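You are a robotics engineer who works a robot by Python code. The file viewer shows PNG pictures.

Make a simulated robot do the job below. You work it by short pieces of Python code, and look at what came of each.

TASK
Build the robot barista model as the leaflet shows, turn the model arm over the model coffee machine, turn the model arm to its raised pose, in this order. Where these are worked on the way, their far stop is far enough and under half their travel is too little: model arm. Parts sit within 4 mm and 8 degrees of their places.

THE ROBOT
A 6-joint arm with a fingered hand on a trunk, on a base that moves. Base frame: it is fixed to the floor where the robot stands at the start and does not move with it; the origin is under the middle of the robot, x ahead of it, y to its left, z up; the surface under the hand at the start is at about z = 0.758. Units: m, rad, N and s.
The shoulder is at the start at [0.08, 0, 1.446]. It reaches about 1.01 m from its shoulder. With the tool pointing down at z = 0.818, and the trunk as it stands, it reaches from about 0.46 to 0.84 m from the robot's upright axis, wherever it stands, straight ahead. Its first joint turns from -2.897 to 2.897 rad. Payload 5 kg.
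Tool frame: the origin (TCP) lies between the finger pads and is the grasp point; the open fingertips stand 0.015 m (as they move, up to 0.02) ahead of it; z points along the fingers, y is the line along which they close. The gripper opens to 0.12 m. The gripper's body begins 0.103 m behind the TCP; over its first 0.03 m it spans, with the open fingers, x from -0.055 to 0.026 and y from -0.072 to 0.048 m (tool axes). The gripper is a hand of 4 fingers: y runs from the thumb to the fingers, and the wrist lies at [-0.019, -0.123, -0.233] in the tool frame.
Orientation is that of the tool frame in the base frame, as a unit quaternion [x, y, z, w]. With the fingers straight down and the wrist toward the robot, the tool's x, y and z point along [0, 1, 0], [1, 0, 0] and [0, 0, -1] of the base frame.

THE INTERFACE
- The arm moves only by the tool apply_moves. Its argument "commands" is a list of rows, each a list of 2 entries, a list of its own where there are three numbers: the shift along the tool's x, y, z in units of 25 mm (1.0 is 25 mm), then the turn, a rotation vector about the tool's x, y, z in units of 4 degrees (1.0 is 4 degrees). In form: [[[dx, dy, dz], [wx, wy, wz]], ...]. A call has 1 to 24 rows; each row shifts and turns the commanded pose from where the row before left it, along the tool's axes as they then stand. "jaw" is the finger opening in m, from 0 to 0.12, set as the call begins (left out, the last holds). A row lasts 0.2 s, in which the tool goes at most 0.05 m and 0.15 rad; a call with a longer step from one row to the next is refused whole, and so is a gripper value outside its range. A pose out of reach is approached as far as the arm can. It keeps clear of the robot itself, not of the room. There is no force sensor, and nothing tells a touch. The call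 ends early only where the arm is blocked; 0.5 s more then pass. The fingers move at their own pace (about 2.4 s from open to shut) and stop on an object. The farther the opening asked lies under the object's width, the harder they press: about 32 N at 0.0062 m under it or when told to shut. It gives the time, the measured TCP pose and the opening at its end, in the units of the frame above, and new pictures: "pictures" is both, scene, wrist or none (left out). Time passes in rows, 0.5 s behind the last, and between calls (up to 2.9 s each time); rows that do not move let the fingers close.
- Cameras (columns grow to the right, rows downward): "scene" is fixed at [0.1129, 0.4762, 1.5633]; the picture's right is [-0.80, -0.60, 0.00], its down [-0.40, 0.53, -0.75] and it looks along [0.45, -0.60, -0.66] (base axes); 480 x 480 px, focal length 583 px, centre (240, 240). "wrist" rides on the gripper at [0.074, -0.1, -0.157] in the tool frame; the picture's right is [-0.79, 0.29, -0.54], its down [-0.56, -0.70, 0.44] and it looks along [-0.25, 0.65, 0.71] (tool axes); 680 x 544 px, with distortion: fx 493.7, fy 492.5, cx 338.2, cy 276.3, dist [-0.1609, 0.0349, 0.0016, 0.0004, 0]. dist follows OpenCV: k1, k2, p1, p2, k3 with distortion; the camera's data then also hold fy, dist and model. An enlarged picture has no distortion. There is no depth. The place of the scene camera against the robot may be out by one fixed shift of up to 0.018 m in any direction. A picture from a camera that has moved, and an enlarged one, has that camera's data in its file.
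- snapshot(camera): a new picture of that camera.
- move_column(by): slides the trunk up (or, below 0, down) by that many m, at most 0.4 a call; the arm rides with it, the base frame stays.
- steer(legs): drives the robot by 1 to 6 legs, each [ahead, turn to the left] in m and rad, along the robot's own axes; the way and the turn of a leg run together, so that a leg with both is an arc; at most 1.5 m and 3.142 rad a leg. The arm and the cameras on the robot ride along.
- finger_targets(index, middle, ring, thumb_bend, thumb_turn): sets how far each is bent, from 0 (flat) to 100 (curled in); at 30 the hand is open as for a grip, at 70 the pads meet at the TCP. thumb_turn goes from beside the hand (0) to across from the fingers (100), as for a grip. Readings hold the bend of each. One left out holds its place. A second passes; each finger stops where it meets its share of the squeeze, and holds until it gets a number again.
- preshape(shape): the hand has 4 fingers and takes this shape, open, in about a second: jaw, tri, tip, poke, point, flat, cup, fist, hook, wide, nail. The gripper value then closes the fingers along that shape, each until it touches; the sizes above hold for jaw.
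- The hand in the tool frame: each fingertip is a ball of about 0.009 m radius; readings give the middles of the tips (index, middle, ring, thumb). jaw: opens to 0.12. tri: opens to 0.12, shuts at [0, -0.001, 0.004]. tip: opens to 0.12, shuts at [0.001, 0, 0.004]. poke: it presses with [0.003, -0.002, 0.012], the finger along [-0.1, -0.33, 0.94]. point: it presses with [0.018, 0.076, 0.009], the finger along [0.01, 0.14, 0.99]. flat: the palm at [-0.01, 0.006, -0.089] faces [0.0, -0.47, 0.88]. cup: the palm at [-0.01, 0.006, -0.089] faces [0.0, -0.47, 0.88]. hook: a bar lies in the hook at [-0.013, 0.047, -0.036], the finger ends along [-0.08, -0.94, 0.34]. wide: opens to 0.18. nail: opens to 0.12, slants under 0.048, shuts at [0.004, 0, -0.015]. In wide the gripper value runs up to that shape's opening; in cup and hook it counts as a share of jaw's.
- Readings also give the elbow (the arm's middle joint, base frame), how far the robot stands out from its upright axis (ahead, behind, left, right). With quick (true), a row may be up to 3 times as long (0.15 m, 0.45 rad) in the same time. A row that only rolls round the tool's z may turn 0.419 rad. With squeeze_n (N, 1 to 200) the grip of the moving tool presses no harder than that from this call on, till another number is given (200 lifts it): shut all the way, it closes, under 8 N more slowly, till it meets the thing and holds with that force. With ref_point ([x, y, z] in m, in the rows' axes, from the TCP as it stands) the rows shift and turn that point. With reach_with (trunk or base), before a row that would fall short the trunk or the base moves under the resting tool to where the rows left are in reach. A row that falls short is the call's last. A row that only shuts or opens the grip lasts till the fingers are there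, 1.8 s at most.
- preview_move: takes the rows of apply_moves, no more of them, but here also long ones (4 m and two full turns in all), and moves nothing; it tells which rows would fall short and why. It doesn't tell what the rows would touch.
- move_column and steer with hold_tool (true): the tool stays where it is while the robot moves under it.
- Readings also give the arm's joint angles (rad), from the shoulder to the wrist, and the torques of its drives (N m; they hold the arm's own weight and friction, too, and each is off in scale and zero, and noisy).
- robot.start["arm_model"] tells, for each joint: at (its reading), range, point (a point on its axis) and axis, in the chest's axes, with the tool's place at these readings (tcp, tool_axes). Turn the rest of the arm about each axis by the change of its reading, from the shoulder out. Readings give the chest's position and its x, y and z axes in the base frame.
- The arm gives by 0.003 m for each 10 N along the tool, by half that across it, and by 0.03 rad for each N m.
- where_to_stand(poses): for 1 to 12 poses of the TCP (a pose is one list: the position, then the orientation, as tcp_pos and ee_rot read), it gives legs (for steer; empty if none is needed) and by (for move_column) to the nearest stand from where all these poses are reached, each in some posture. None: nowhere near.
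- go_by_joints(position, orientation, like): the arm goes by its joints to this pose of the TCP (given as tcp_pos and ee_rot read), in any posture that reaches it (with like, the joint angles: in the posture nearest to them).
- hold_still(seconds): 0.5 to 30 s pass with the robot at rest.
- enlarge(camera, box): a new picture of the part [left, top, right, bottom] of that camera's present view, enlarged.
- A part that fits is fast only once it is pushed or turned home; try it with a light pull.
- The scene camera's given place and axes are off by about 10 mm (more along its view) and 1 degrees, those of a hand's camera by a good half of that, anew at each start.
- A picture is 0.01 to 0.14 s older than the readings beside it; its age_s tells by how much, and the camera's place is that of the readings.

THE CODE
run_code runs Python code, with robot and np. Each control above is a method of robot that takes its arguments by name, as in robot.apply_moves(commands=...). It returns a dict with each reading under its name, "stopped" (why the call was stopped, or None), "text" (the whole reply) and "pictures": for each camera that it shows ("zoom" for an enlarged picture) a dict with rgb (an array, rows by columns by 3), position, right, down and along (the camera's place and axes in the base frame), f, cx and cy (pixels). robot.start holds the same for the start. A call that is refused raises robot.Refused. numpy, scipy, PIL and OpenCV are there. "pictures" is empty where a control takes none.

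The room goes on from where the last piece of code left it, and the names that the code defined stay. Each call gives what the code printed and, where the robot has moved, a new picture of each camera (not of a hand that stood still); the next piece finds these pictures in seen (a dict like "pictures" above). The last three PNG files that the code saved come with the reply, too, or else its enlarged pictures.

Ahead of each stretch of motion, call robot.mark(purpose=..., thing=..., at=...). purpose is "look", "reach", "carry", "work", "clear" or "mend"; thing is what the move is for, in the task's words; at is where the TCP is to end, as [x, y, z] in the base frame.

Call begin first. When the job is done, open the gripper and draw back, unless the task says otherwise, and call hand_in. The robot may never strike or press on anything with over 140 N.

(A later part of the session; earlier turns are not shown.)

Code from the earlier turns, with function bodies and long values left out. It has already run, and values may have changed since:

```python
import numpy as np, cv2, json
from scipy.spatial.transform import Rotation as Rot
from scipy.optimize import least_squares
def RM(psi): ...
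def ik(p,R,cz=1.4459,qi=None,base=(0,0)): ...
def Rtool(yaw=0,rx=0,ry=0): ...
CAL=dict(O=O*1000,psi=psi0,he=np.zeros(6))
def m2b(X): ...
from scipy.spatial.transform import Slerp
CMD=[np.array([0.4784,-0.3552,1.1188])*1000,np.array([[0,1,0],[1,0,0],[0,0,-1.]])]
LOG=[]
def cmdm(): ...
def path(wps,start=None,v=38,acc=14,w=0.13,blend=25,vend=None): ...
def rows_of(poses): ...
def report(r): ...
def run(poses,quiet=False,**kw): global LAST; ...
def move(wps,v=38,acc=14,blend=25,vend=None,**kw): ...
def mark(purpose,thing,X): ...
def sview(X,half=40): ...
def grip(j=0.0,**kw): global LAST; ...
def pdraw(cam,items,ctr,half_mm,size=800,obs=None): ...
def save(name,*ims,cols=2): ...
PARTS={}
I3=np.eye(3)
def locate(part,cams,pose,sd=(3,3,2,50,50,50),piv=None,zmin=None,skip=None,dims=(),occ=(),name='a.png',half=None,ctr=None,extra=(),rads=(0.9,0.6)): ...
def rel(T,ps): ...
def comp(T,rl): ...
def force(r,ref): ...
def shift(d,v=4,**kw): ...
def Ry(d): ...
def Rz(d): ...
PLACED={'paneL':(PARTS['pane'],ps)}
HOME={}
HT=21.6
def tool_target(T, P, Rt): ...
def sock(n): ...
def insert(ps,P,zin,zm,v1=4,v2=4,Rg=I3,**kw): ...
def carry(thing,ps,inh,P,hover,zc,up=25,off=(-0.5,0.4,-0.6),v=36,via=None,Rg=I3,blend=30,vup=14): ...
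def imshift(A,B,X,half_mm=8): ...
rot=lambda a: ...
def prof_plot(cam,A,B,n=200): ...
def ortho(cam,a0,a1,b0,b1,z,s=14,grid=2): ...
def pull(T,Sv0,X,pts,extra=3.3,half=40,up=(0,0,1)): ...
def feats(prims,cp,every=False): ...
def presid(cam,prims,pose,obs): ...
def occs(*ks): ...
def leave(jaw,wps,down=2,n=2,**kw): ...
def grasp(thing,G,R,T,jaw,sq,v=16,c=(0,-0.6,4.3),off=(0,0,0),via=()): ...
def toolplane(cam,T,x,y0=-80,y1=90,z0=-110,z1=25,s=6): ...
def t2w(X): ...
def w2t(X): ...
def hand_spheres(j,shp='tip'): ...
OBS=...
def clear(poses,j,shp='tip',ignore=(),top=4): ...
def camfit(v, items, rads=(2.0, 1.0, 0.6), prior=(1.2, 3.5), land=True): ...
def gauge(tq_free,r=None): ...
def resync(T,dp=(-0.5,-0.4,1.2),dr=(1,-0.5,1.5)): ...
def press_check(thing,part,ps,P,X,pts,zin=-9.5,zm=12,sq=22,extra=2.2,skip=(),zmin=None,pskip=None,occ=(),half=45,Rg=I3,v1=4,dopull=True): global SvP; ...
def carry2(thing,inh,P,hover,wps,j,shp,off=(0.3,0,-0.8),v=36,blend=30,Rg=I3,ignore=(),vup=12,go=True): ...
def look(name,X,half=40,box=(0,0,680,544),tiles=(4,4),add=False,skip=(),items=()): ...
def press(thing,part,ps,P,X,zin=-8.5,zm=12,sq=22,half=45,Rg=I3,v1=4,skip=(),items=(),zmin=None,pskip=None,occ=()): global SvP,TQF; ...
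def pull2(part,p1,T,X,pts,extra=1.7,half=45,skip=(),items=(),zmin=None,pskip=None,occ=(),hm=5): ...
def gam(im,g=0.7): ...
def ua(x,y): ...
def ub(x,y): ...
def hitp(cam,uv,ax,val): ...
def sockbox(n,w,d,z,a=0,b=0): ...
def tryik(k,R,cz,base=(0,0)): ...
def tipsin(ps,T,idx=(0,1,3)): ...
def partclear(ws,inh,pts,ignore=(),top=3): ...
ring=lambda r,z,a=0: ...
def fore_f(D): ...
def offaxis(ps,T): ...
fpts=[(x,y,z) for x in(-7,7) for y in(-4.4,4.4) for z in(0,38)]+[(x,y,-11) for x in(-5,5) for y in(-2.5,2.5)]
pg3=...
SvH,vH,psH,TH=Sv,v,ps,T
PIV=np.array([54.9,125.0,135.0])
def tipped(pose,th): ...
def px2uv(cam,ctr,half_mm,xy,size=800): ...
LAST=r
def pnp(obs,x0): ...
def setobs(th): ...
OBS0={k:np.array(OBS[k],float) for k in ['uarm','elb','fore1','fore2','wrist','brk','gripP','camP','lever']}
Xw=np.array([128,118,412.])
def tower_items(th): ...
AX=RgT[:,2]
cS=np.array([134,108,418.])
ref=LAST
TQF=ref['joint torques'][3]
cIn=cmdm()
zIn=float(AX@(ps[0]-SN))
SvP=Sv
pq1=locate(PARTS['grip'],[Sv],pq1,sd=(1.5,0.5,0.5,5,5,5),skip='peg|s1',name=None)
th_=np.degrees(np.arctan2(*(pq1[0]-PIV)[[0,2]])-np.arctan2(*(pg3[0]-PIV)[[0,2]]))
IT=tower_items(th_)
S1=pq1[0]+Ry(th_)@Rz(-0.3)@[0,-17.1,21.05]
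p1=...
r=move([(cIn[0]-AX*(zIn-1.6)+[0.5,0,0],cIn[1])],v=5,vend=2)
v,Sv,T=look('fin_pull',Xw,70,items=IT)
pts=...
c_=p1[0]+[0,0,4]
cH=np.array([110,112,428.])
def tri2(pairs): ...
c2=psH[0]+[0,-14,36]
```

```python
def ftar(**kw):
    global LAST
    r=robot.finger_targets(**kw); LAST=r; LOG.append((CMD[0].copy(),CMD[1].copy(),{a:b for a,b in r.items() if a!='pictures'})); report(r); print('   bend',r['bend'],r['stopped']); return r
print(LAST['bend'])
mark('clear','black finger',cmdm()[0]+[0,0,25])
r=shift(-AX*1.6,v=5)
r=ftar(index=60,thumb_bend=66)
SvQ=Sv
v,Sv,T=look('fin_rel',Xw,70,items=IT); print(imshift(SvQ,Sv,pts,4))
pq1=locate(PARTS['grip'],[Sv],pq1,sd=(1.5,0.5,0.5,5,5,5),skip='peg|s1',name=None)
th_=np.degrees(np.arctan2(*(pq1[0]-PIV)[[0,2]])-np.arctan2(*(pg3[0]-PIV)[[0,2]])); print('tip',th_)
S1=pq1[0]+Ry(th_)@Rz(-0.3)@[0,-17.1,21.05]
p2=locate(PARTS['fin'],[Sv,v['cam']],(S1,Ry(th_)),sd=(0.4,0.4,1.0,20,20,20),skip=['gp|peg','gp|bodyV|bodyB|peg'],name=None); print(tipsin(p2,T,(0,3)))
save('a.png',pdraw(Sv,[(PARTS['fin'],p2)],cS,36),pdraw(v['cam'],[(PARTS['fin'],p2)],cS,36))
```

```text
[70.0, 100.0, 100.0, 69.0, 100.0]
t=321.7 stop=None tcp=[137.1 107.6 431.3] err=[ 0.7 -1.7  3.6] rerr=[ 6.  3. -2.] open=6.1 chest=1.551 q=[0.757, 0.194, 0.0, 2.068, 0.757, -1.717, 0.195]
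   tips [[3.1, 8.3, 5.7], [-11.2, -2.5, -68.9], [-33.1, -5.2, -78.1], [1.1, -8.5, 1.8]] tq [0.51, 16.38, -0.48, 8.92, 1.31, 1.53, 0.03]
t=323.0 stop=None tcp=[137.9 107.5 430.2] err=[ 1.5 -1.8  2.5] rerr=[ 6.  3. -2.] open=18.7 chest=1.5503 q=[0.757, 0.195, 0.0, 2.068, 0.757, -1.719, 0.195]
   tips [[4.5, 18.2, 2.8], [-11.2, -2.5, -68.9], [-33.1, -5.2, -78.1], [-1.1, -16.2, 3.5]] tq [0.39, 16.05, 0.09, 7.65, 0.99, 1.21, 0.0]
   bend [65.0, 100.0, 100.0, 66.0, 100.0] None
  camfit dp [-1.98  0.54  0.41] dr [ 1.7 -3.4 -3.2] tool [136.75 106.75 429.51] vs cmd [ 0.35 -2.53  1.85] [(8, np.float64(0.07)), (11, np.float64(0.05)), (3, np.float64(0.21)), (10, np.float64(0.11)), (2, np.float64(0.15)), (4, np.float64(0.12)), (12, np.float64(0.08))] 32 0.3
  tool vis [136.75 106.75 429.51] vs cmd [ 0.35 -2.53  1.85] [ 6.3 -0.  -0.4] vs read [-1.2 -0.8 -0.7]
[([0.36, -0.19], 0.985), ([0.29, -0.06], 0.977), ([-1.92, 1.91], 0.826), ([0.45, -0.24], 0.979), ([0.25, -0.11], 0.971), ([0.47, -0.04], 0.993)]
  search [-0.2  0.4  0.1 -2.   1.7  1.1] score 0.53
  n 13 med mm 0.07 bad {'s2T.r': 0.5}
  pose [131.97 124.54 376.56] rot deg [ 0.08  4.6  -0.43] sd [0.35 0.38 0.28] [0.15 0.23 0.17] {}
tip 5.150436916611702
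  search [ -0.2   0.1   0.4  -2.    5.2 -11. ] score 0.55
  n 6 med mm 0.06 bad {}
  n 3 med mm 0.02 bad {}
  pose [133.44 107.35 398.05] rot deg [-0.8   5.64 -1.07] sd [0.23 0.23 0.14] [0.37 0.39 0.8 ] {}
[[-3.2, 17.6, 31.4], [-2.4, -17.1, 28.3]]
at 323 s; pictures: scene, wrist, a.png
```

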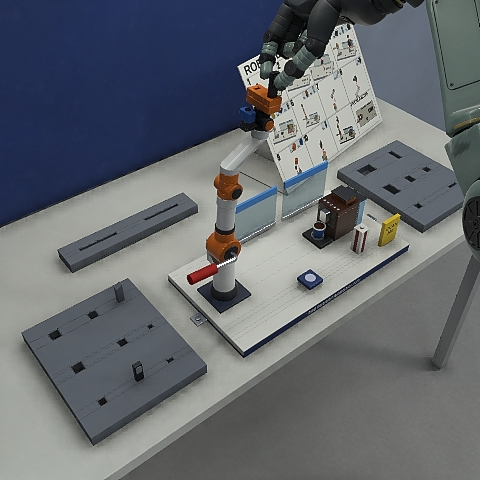

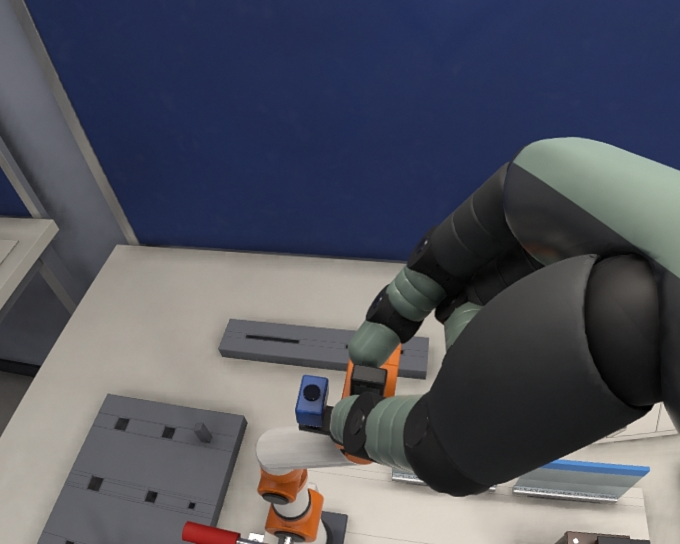

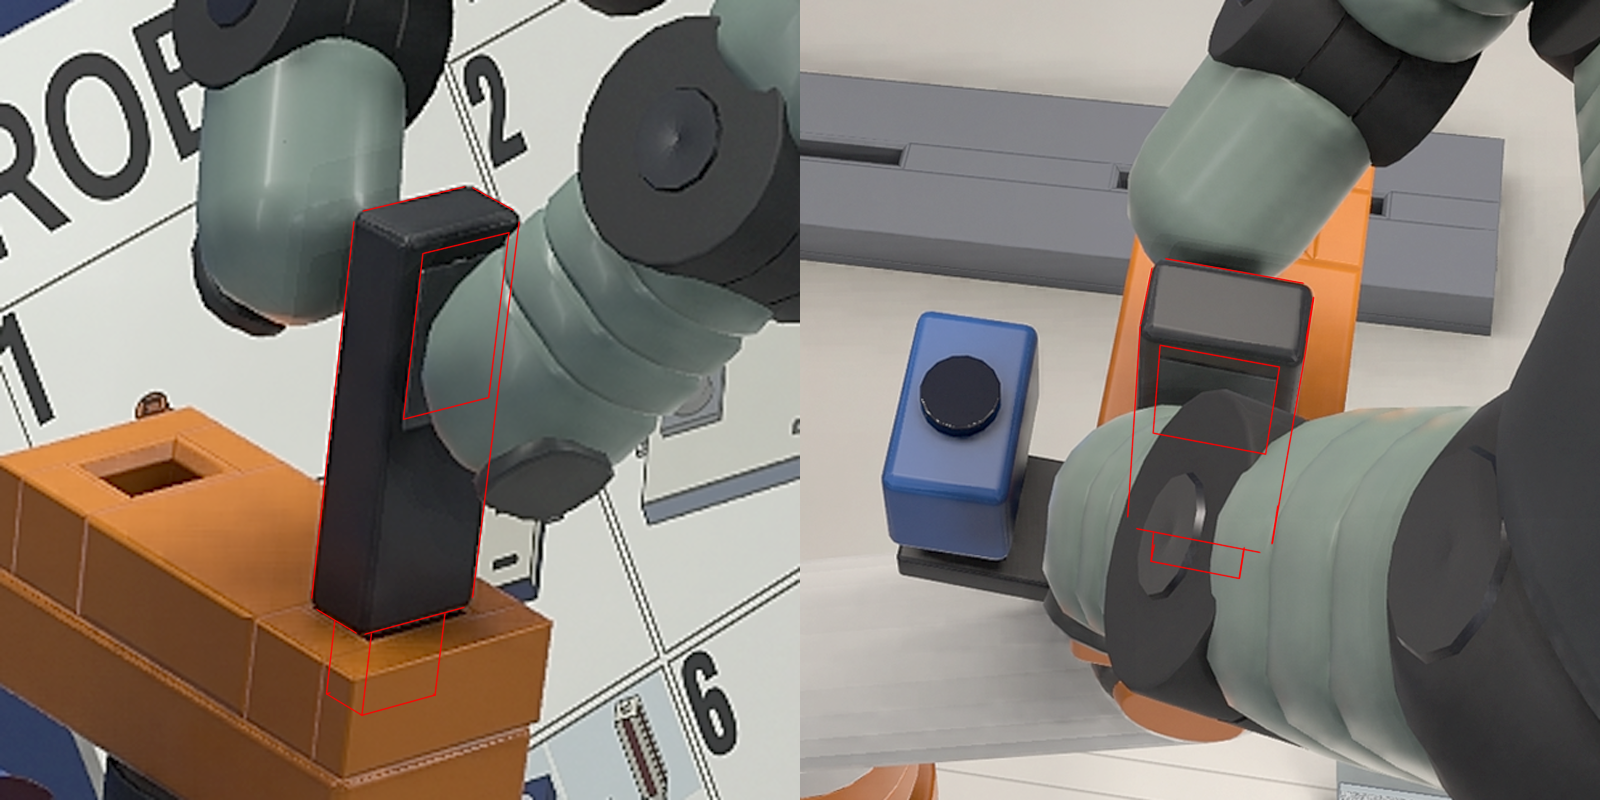

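```python
def untip(pose,th): return tipped(pose,-th)
PLACED['finN']=(PARTS['fin'],(pg3[0]+pg3[1]@[0,-17.1,21.4],pg3[1]))   # for the upright model arm
OBS0['finN']=np.array([102.8,116.8,102.8,111.8,403.4,441.4]); setobs(th_)
RF=Rtool(-3,-2); CF=np.array([1.6,-0.4,3.2])
G=HOME['fin1']+[0,0,32.0]; pt=G-RF@CF; p,R=cmdm()
Rm_=Slerp([0,1],Rot.from_matrix([R,RF]))
wps=[(p+AX*34,R,16),(np.array([60,104,468.]),Rm_(0.5).as_matrix()),(np.array([-50,88,380.]),RF),(np.array([-160,63,200.]),RF),(pt+[0,0,32],RF,22)]
ws=path(wps,v=42,blend=40); clear(ws,30,'tip',top=6)
qn=np.array(LAST['joint angles'])
for w_ in ws[::2]+[(pt,RF)]:
    o=ik(m2b(w_[0]),RM(CAL['psi'])@w_[1],1.55,qn); qn=o[0]; print(w_[0].round(0),np.round(o[0],2),round(o[1],4))
print(len(ws),robot.preview_move(commands=rows_of(ws[:24]))['text'])
```

```text
clearance [('finN', (8.7, 'thumb', 0)), ('fin1T', (22.6, 'index', 20)), ('gripP', (28.5, 'index', 0)), ('wrist', (50.5, 'index', 0)), ('camP', (50.9, 'index', 0)), ('trayL', (53.8, 'thumb', 20))] rows 21
[137. 109. 440.] [ 0.75  0.22  0.    2.08  0.75 -1.74  0.22] 0.0
[120. 108. 463.] [ 0.68  0.24  0.    2.17  0.67 -1.8   0.26] 0.0
[ 72. 105. 464.] [ 0.48  0.23  0.    2.28  0.41 -1.84  0.26] 0.0
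[ 22.  98. 437.] [ 0.23  0.17  0.    2.31  0.11 -1.79  0.24] 0.0
[-32.  91. 393.] [-0.01  0.11  0.    2.24 -0.15 -1.69  0.28] 0.0
[-70.  83. 348.] [-0.16  0.07  0.    2.14 -0.28 -1.58  0.37] 0.0
[-110.   74.  282.] [-0.27  0.02  0.    1.98 -0.35 -1.42  0.52] 0.0
[-147.   66.  221.] [-0.36  0.02  0.    1.8  -0.42 -1.28  0.68] 0.0
[-161.   62.  164.] [-0.4   0.03  0.    1.63 -0.46 -1.14  0.79] 0.0
[-162.   61.  121.] [-0.4   0.04  0.    1.49 -0.5  -1.03  0.86] 0.0
[-163.   61.   89.] [-0.41  0.05  0.    1.37 -0.53 -0.95  0.92] 0.0
[-163.   61.   57.] [-0.41  0.08  0.    1.24 -0.57 -0.86  0.99] 0.0
21 every row is in reach
fingertips at the last pose, as now bent (base frame): [[0.588, 0.132, 0.83], [0.56, 0.125, 0.901], [0.551, 0.105, 0.91], [0.554, 0.138, 0.829]]
at 323 s; pictures: scene, wrist
```

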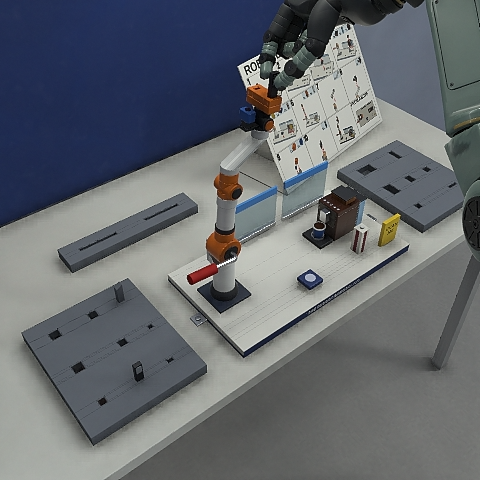

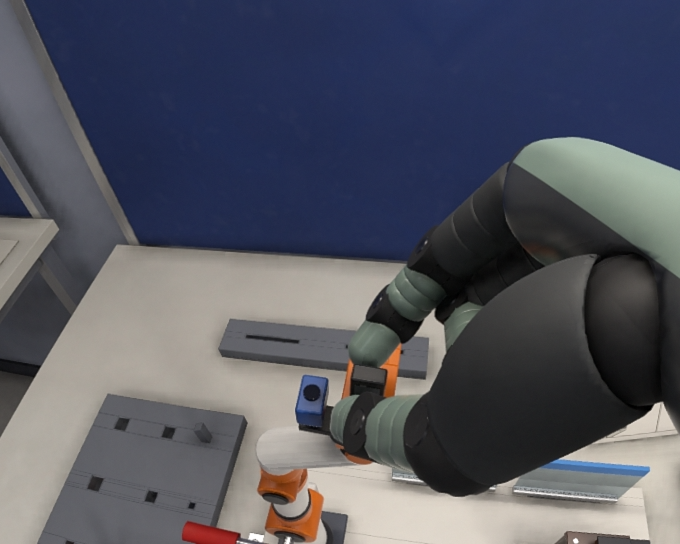

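```python
mark('reach','black finger',pt)
r=run(ws,jaw=0.034); print(r['bend'],r['shape'])
v,Sv,T=look('fin1_hover',G,40)
PARTS['fin']['d'].update(g0=20.0,g1=34.8)
ps=locate(PARTS['fin'],[v['cam']],(HOME['fin1'],I3),sd=(2,2,0.3,5,5,30),zmin=HT,skip='peg|gp',name=None)
St=sview(np.array([125,122,400.]),70)
pq2=locate(PARTS['grip'],[St],pq1,sd=(1.5,0.5,0.5,5,5,5),skip='peg|s1',name=None)
th_=np.degrees(np.arctan2(*(pq2[0]-PIV)[[0,2]])-np.arctan2(*(pg3[0]-PIV)[[0,2]])); print('tip',th_)
pn=locate(PARTS['fin'],[St],tipped(PLACED['finN'][1],th_),sd=(0.3,0.3,1,10,10,10),skip='gp|peg',name=None); print(tipped(PLACED['finN'][1],th_)[0])
save('a.png',pdraw(St,[(PARTS['grip'],pq2),(PARTS['fin'],pn)],np.array([128,120,402.]),50),pdraw(v['cam'],[(PARTS['fin'],ps)],G-[0,0,10],45))
```

```text
t=327.7 stop=None tcp=[-162.7   59.8   92.4] err=[ 0.6 -0.7  3.6] rerr=[3. 4. 2.] open=35.7 chest=1.5503 q=[-0.408, 0.045, 0.0, 1.389, -0.531, -0.951, 0.92]
   tips [[1.3, 25.5, 3.7], [-10.8, -4.1, -55.5], [-32.1, -9.0, -65.2], [-0.8, -26.9, 3.2]] tq [-0.06, 13.02, -0.53, 9.66, -0.96, 0.92, -0.03]
[58.0, 93.0, 95.0, 58.0, 100.0] tip
fin1_hover n 33 med 0.2 bad {'rkT.l': -2.4, 'tlT.r#0': 2.9} dp [ 1.24  0.38 -0.86] dr [1.2 0.1 0.6] sd [0.12 0.04 0.11 0.19 0.42 0.21]
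  tool vis [-162.39   59.24   91.39] vs cmd [ 0.9  -1.3   2.59] [2.4 0.7 1.1] vs read [ 0.3 -0.6 -1. ]
  search [ 0.5 -0.1  0.2 -7.2 -0.2 10.7] score 0.69
  n 6 med mm 0.03 bad {}
  pose [-164.35   60.09   21.89] rot deg [-0.69  0.04  0.25] sd [0.13 0.16 0.28] [0.18 0.18 0.9 ] {}
  search [-0.   0.1 -0.   3.2  1.3  0.1] score 0.53
  n 12 med mm 0.05 bad {'s2T.r': 0.5}
  pose [132.01 124.58 376.5 ] rot deg [ 0.25  4.68 -0.43] sd [0.35 0.38 0.28] [0.14 0.22 0.17] {}
tip 5.162602358853911
  search [-0.  -0.   0.1 -2.6  2.2 -4.4] score 0.68
  n 6 med mm 0.08 bad {}
  pose [133.76 107.7  397.88] rot deg [-0.45  5.47 -0.71] sd [0.22 0.23 0.2 ] [0.43 0.44 0.55] {}
[133.7664 107.7772 397.7423]
at 328 s; pictures: scene, wrist, a.png
```

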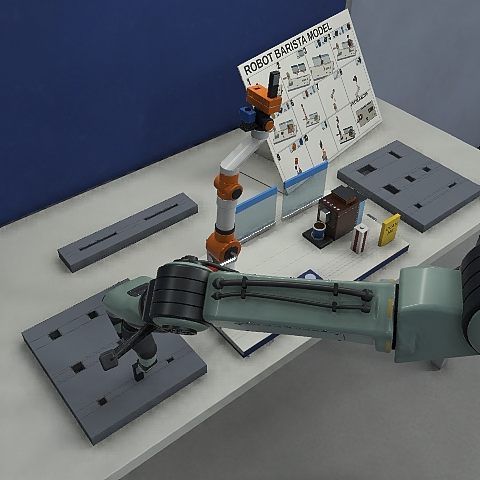

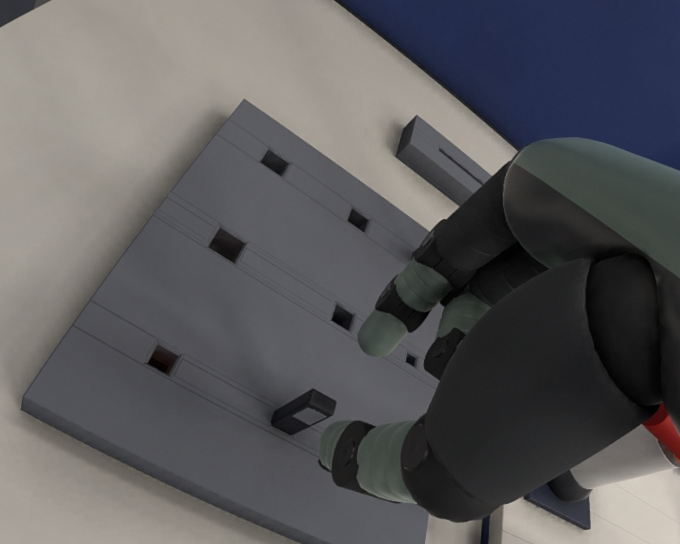

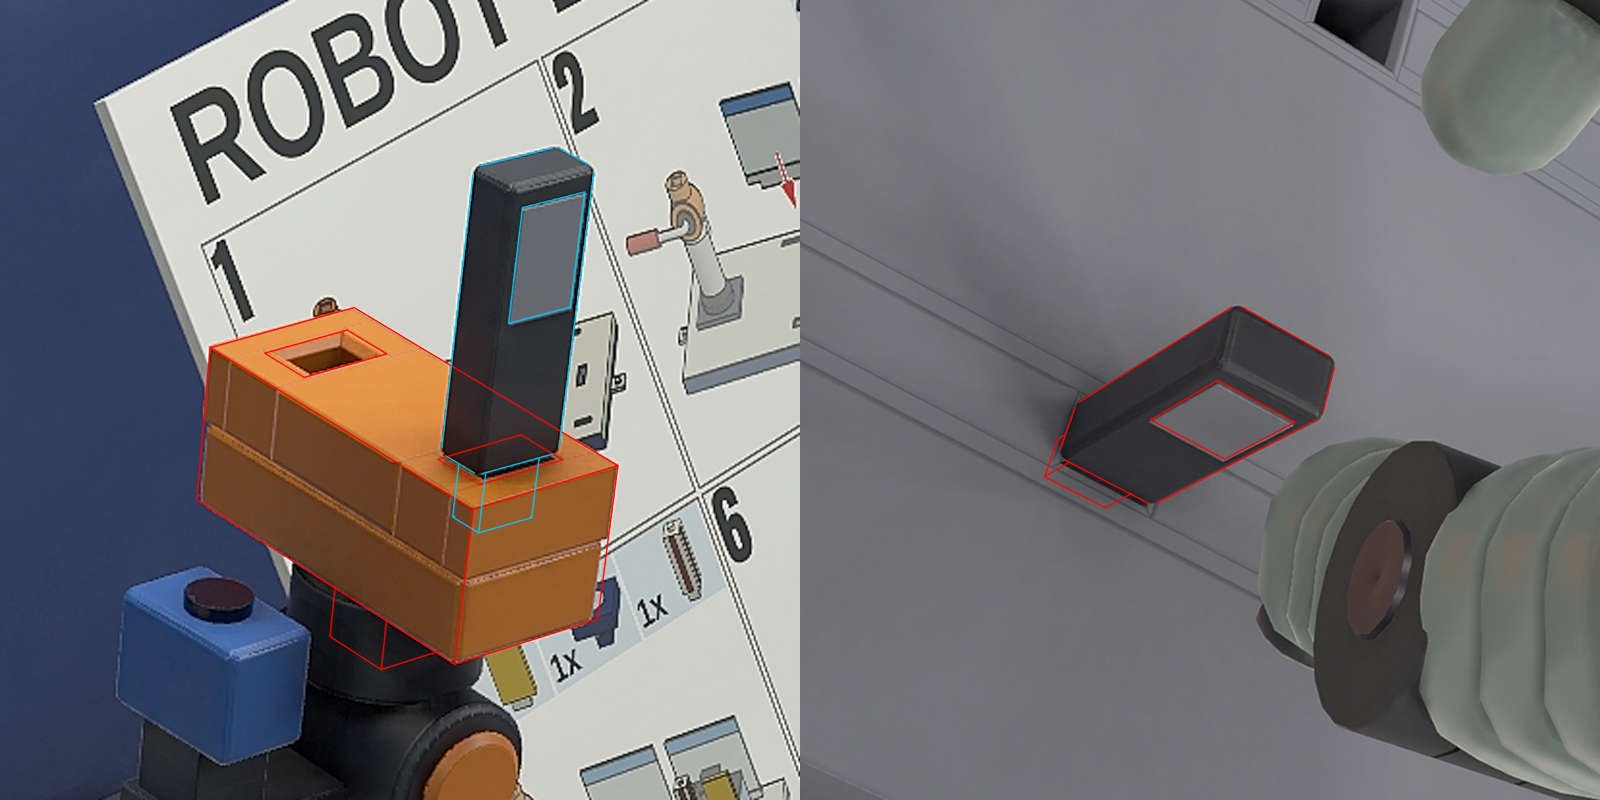

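```python
PLACED['finN']=(PARTS['fin'],untip(pn,th_))
G=ps[0]+[0.3,0,31.2]; CF=np.array([1.6,-0.4,3.0]); RF=Rtool(-3,-2)
pt,Rt=tool_target(T,G-RF@CF,RF); mark('reach','black finger',pt)
r=move([(pt,Rt)],v=12,jaw=0.030); print(r['bend'])
v,Sv,T=look('fin1_down',G,40)
ps=locate(PARTS['fin'],[v['cam']],ps,sd=(1,1,0.3,5,5,20),zmin=HT,skip='peg|gp',name=None)
print('pinch centre in part',(ps[1].T@(T[0]+T[1]@CF-ps[0])).round(2),tipsin(ps,T,(0,3)))
save('a.png',*[pdraw(c,[(PARTS['fin'],ps)],G-[0,0,5],40) for c in (Sv,v['cam'])])
```

```text
t=329.0 stop=None tcp=[-162.8   60.    56.3] err=[ 0.6 -1.6  2.8] rerr=[6. 5. 3.] open=30.6 chest=1.5503 q=[-0.403, 0.075, 0.0, 1.246, -0.574, -0.853, 0.991]
   tips [[0.6, 20.6, 4.9], [-11.6, -4.3, -57.1], [-33.8, -8.1, -67.4], [0.4, -20.8, 2.1]] tq [-0.14, 13.59, -0.53, 9.44, -0.93, 0.87, -0.01]
[62.0, 94.0, 96.0, 60.0, 100.0]
fin1_down n 28 med 0.71 bad {'rkT.f#0': 2.4, 'rkT.l': -3.5, 'rkB.f#0': 2.1, 'tlT.b#0': -2.8, 'tlT.b#1': -2.2, 'wall0.x#0': -3.4, 'wall0.x#1': -2.5} dp [ 2.14 -0.37 -1.13] dr [3.5 2.1 2.1] sd [0.12 0.05 0.11 0.23 0.49 0.29]
  tool vis [-161.49   59.56   56.61] vs cmd [ 1.85 -2.04  3.1 ] [7.4 5.9 3.1] vs read [ 1.3 -0.5  0.3]
  search [-0.2 -2.   0.1 -9.6  6.2 -5.6] score 0.59
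  n 6 med mm 0.08 bad {}
  pose [-164.46   57.89   22.09] rot deg [-1.54  0.34  0.05] sd [0.16 0.19 0.27] [0.2  0.2  0.81] {}
pinch centre in part [ 1.16  0.62 31.55] [[3.2, 21.6, 31.1], [1.3, -19.8, 31.1]]
at 329 s; pictures: scene, wrist, a.png
```

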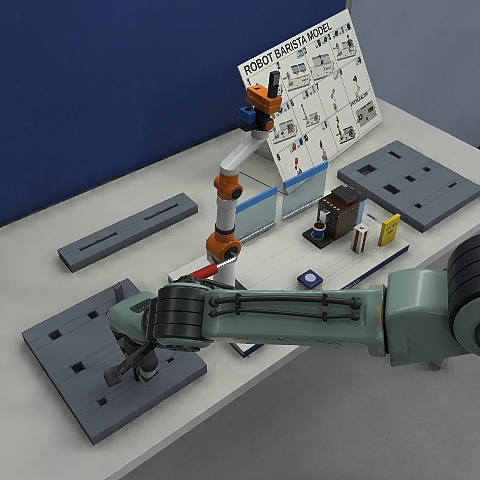

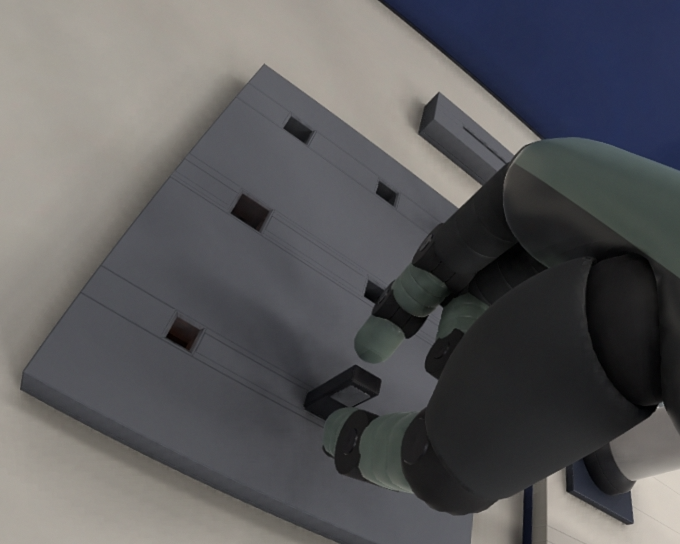

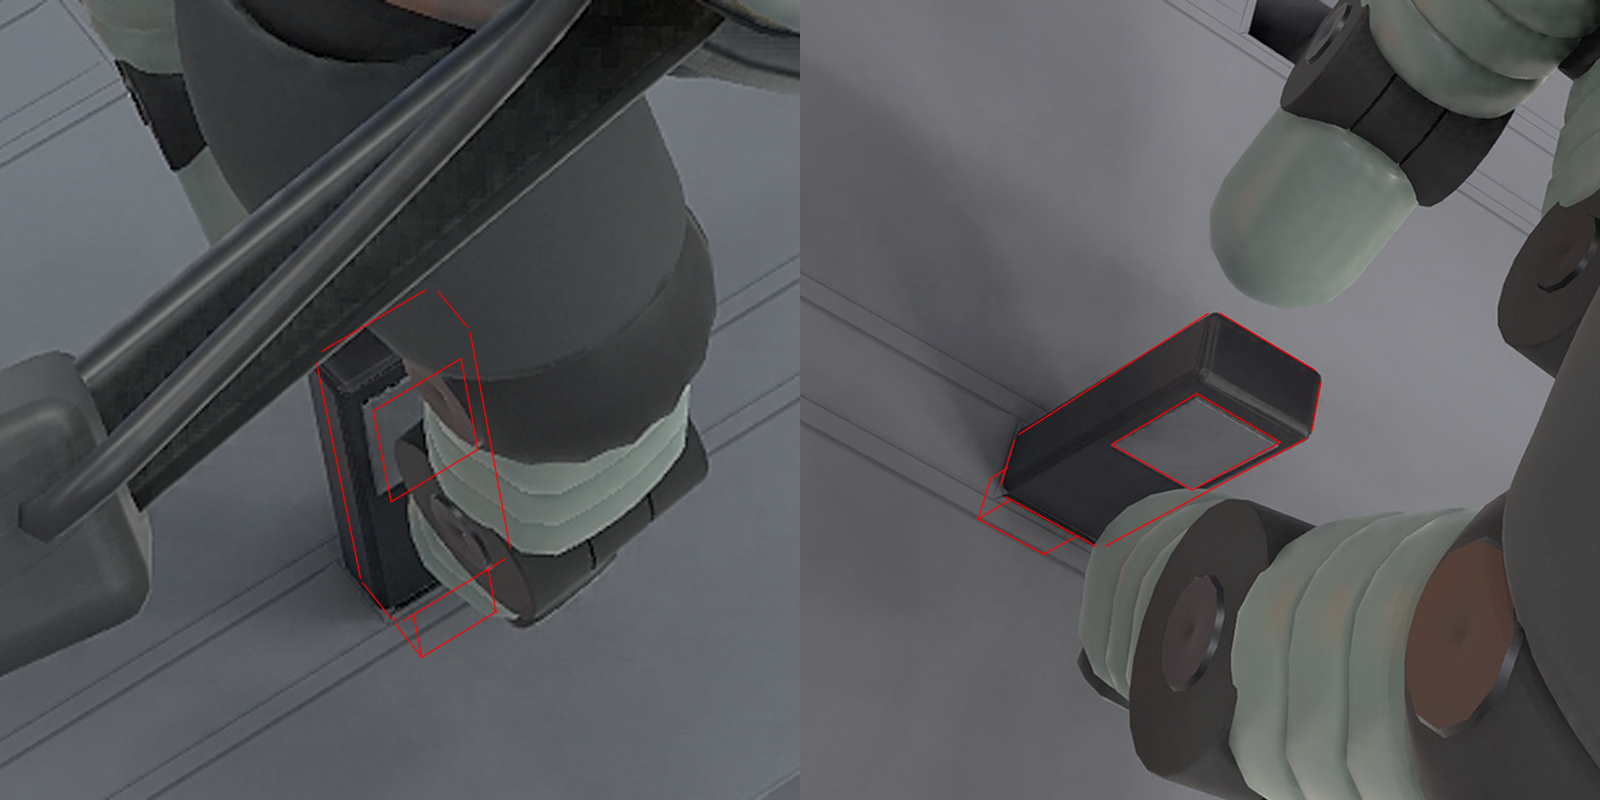

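```python
r=grip(0.0,squeeze_n=9); print(r['bend'])
v,Sv,T=look('fin1_held',G,40)
ps=locate(PARTS['fin'],[v['cam']],ps,sd=(1.5,1.5,0.5,30,30,50),zmin=HT,skip='peg|gp',name=None); print(tipsin(ps,T,(0,3)))
INH=rel(T,ps); print(INH[0].round(2),(ps[1].T@T[1]).round(3))
save('a.png',*[pdraw(c,[(PARTS['fin'],ps)],G-[0,0,5],40) for c in (Sv,v['cam'])])
```

```text
t=330.9 stop=None tcp=[-162.9   60.3   55.8] err=[ 0.4 -1.3  2.3] rerr=[6. 5. 3.] open=4.8 chest=1.5503 q=[-0.403, 0.077, 0.0, 1.243, -0.576, -0.852, 0.991]
   tips [[3.4, 8.7, 5.4], [-10.8, -5.0, -64.1], [-32.8, -8.4, -72.3], [0.0, -12.6, 3.2]] tq [0.42, 14.35, -0.58, 9.02, -0.98, 0.94, 0.03]
[69.0, 98.0, 99.0, 68.0, 100.0]
fin1_held n 30 med 0.65 bad {'rkT.f#0': 2.2, 'rkT.l': -2.8, 'rkB.f#0': 1.9, 'tlT.b#0': -2.6, 'tlT.b#1': -1.9, 'tlT.l#1': 1.8, 'wall0.x#0': -3.6, 'wall0.x#1': -2.7, 'wall1.x#0': -1.6} dp [ 2.27 -0.48 -0.86] dr [3.9 2.8 2.6] sd [0.11 0.04 0.11 0.22 0.44 0.25]
  tool vis [-161.6    59.86   56.37] vs cmd [ 1.74 -1.74  2.86] [7.8 6.6 3.7] vs read [ 1.3 -0.4  0.6]
  search [-0.6 -0.  -0.1  5.9 41.4 34.2] score 0.44
  n 5 med mm 0.01 bad {}
  pose [-164.99   57.85   22.02] rot deg [-1.    2.07  2.1 ] sd [0.21 0.27 0.47] [0.34 0.38 1.12] {}
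[[-0.3, 10.6, 29.5], [1.3, -11.0, 30.5]]
[ 3.08 -3.55 34.25] [[-0.996  0.085  0.034]
 [ 0.086  0.995  0.057]
 [-0.029  0.06  -0.998]]
at 331 s; pictures: scene, wrist, a.png
```

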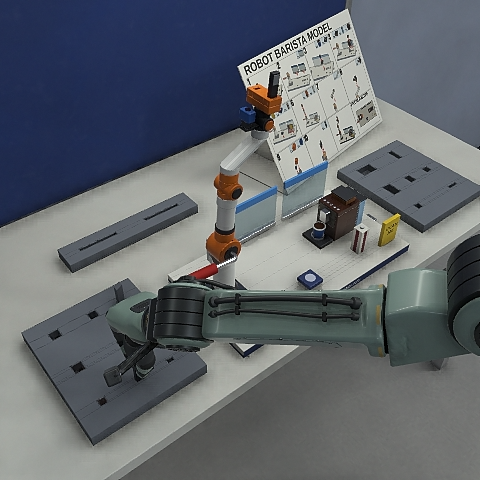

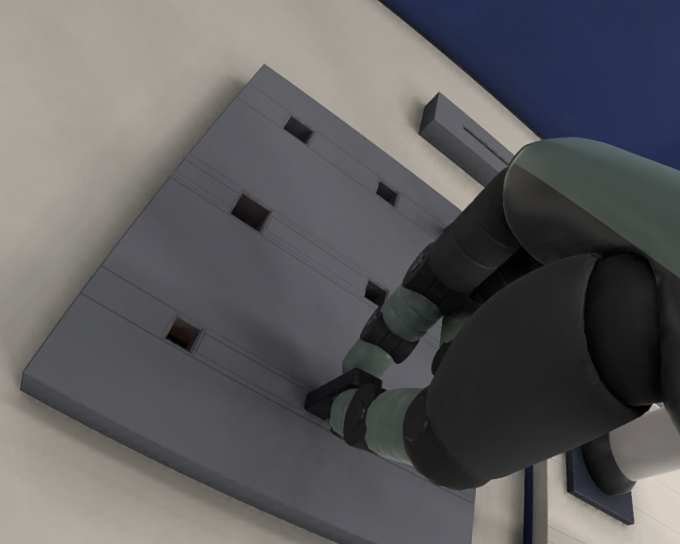

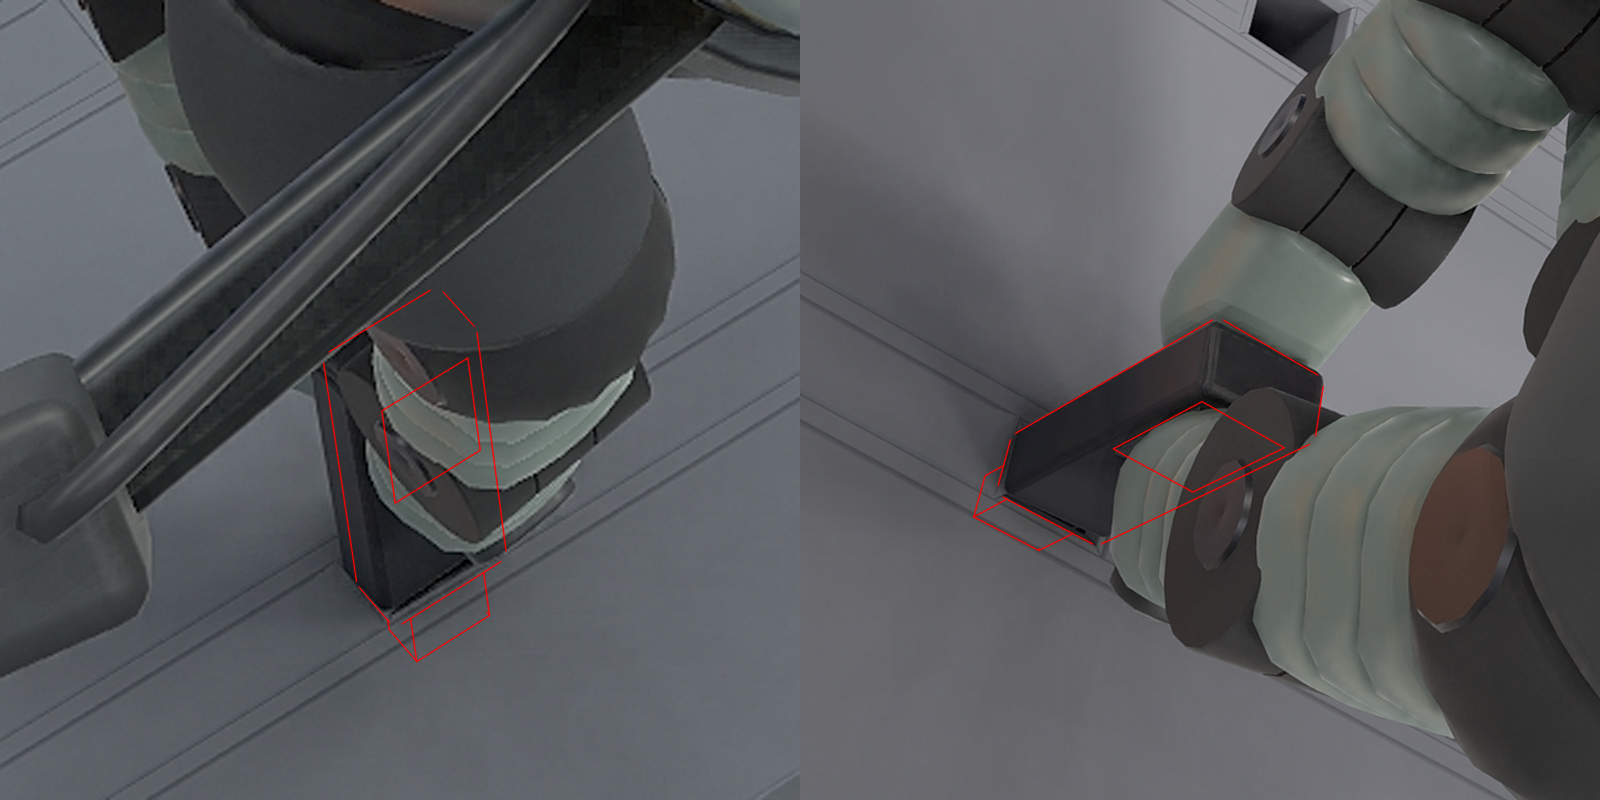

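```python
RgT=Ry(th_)@Rz(-0.3); AX=RgT[:,2]; pgT=tipped(pg3,th_); SF=pgT[0]+pgT[1]@[0,17.1,21.05]+[0,-0.15,0]; print(SF.round(2))
setobs(th_); OBS.pop('fin1T',None); IT=tower_items(th_)+[(PARTS['fin'],pn,'peg|gp')]
ps0=(ps[0],Rot.from_rotvec(np.radians([-1.0,1.5,0])).as_matrix()@Rz(4.5)); INH=rel(T,ps0); p,R=cmdm()
wp=[(p+[0,0,40],0,12),((-150,72,215),0.3),((0,128,420),0.9),((105,146,464),1,22)]
ws=carry2('black finger',INH,SF+AX*18-[0,0,18],18,wp,3,'tip',off=(-1.0,2.2,-1.0),blend=40,go=False,Rg=RgT,v=32); partclear(ws[3:],INH,fpts,top=4)
print(np.array([w_[0] for w_ in ws]).round(0).tolist(),len(ws))
mark('carry','black finger',ws[-1][0]-AX*18); ref=run(ws)
Xw=np.array([132,128,415.])
v,Sv,T=look('fin1_over',Xw,70,items=IT)
ps=locate(PARTS['fin'],[Sv,v['cam']],comp(T,INH),sd=(1.5,1.5,1.5,40,40,70),piv=(0,0,30),skip='gp',name=None,occ=[(PARTS['grip'],pgT),(PARTS['fin'],pn)]); print(tipsin(ps,T,(0,3)),(ps[1].T@T[1]).round(3))
pq=locate(PARTS['grip'],[Sv,v['cam']],pq2,sd=(1,1,0.5,8,8,8),skip='peg|s1',name=None,occ=[(PARTS['fin'],ps),(PARTS['fin'],pn)])
print('socket',(pq[0]+pq[1]@[0,17.1,21.05]).round(2),'peg vs axis',(RgT.T@(ps[0]+ps[1]@[0,0,-8.4]-SF)).round(2))
cS=np.array([135,132,422.])
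save('a.png',*[pdraw(c,[(PARTS['fin'],ps),(PARTS['grip'],pq),(PARTS['fin'],pn)],cS,50) for c in (Sv,v['cam'])])
```

```text
[133.97 141.83 397.39]
  clearance [('finN', (14.8, 'thumb', 20)), ('gripP', (36.5, 'index', 20)), ('wrist', (58.6, 'thumb', 20)), ('trayL', (59.3, 'index', 0))] rows 21
  part clearance [('gripP', (4.1, 19)), ('wrist', (26.2, 19)), ('finN', (27.8, 19)), ('camP', (27.9, 18))]
[[-163.0, 62.0, 64.0], [-163.0, 62.0, 76.0], [-163.0, 62.0, 95.0], [-161.0, 63.0, 115.0], [-158.0, 66.0, 144.0], [-154.0, 69.0, 175.0], [-148.0, 72.0, 204.0], [-137.0, 77.0, 232.0], [-120.0, 83.0, 256.0], [-102.0, 90.0, 281.0], [-83.0, 97.0, 306.0], [-65.0, 104.0, 331.0], [-47.0, 110.0, 356.0], [-29.0, 117.0, 380.0], [-10.0, 124.0, 404.0], [12.0, 130.0, 422.0], [36.0, 134.0, 435.0], [56.0, 138.0, 443.0], [76.0, 141.0, 452.0], [95.0, 144.0, 459.0], [115.0, 146.0, 459.0], [130.0, 145.0, 453.0], [140.0, 145.0, 448.0]] 23
t=336.0 stop=None tcp=[139.8 143.6 450.5] err=[-0.4 -1.6  2.1] rerr=[ 6. -0. -5.] open=4.4 chest=1.5503 q=[0.428, 0.284, 0.0, 2.197, 0.08, -1.784, 0.033]
   tips [[3.4, 8.7, 5.4], [-11.4, -2.0, -70.2], [-32.8, -5.3, -78.6], [1.1, -12.8, 3.0]] tq [-0.73, 18.49, -0.43, 7.84, -0.07, 1.41, 0.07]
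  camfit dp [-0.53 -1.19 -1.28] dr [ 1.9 -1.8 -0.7] tool [139.8  142.78 449.07] vs cmd [-0.48 -2.44  0.67] [(10, np.float64(0.14)), (13, np.float64(0.07)), (3, np.float64(0.13)), (10, np.float64(0.08)), (4, np.float64(0.06)), (15, np.float64(0.17)), (12, np.float64(0.08)), (6, np.float64(0.22))] 36 0.15
  tool vis [139.8  142.78 449.07] vs cmd [-0.48 -2.44  0.67] [ 6.7 -2.3 -2.5] vs read [-0.  -0.9 -1.4]
  search [ -0.7  -0.5   1.4  30.7  -8.4 -28.7] score 0.45
  n 9 med mm 0.05 bad {}
  n 10 med mm 0.06 bad {}
  pose [133.79 142.41 416.24] rot deg [ 2.43  4.35 -1.65] sd [0.14 0.14 0.17] [0.17 0.22 0.69] {}
[[1.1, 11.0, 27.9], [1.0, -10.6, 29.9]] [[-0.994  0.108  0.014]
 [ 0.108  0.994  0.019]
 [-0.012  0.021 -1.   ]]
  search [-0.1  0.2 -0.1  2.   1.4 -0. ] score 0.51
  n 13 med mm 0.1 bad {'s2T.r': 0.4}
  n 13 med mm 0.08 bad {'s2T.f': 0.4}
  pose [132.08 124.87 376.31] rot deg [ 0.22  4.86 -0.39] sd [0.08 0.06 0.07] [0.13 0.23 0.11] {}
socket [133.98 141.88 397.34] peg vs axis [-1.75  0.94 10.37]
at 336 s; pictures: scene, wrist, a.png
```

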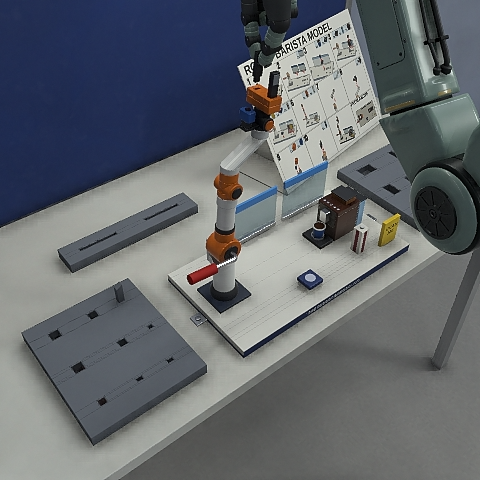

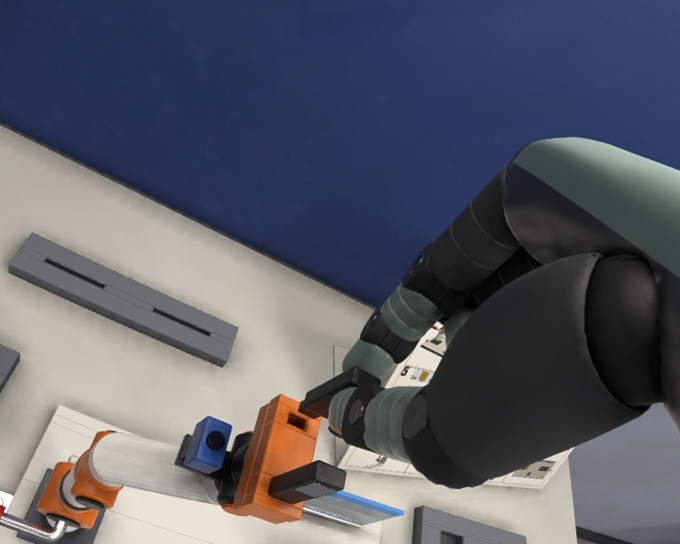

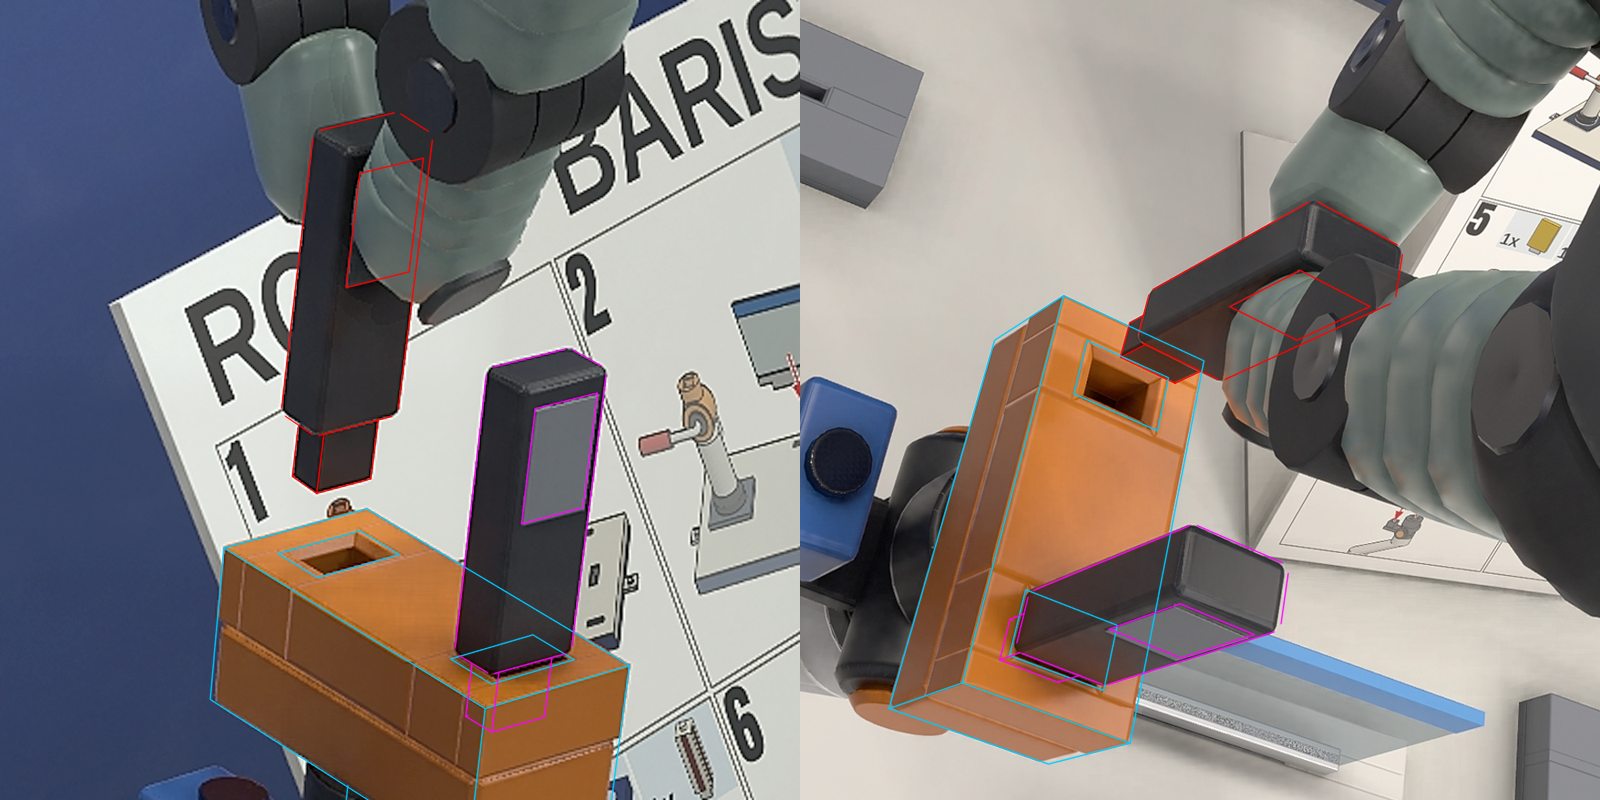

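```python
X_,e=tri2([(Sv,px2uv(Sv,cS,50,(432,95))),(v['cam'],px2uv(v['cam'],cS,50,(517,357)))]); dip=ps[1].T@(X_-ps[0]); print('dip',dip.round(1),round(e,2),(T[1].T@(X_-T[0])).round(1))
# outline of the thumb: sample rays past its outer contour, cut with the thumb's mid-plane
def inplane(cam,uv,a0):
    o=ps[1].T@(cam.p-ps[0]); d=ps[1].T@cam.ray(uv); return o+d*(a0-o[0])/d[0]
for xy in [(422,318),(470,308),(508,275),(508,260),(520,240),(545,200),(562,152),(620,100)]:
    print(xy,[inplane(Sv,px2uv(Sv,cS,50,xy),a0)[1:].round(1).tolist() for a0 in (0,4,8)])
c2=ps[0]+ps[1]@[0,-16,34]; save('a.png',pdraw(Sv,[],c2,24),pdraw(v['cam'],[],c2,24))
```

```text
dip [-12.2 -23.2  53.8] 0.12 [ 12.6 -26.2 -21.4]
(422, 318) [[-13.1, 18.9], [-8.7, 16.1], [-4.3, 13.4]]
(470, 308) [[-21.6, 23.8], [-17.2, 21.1], [-12.8, 18.4]]
(508, 275) [[-27.5, 30.6], [-23.2, 28.0], [-18.9, 25.3]]
(508, 260) [[-27.2, 32.4], [-22.9, 29.8], [-18.5, 27.1]]
(520, 240) [[-28.8, 35.6], [-24.5, 33.0], [-20.2, 30.4]]
(545, 200) [[-32.2, 42.1], [-27.9, 39.5], [-23.6, 37.0]]
(562, 152) [[-34.0, 48.8], [-29.7, 46.3], [-25.4, 43.8]]
(620, 100) [[-42.6, 58.7], [-38.4, 56.3], [-34.1, 53.8]]
at 336 s; pictures: a.png
```

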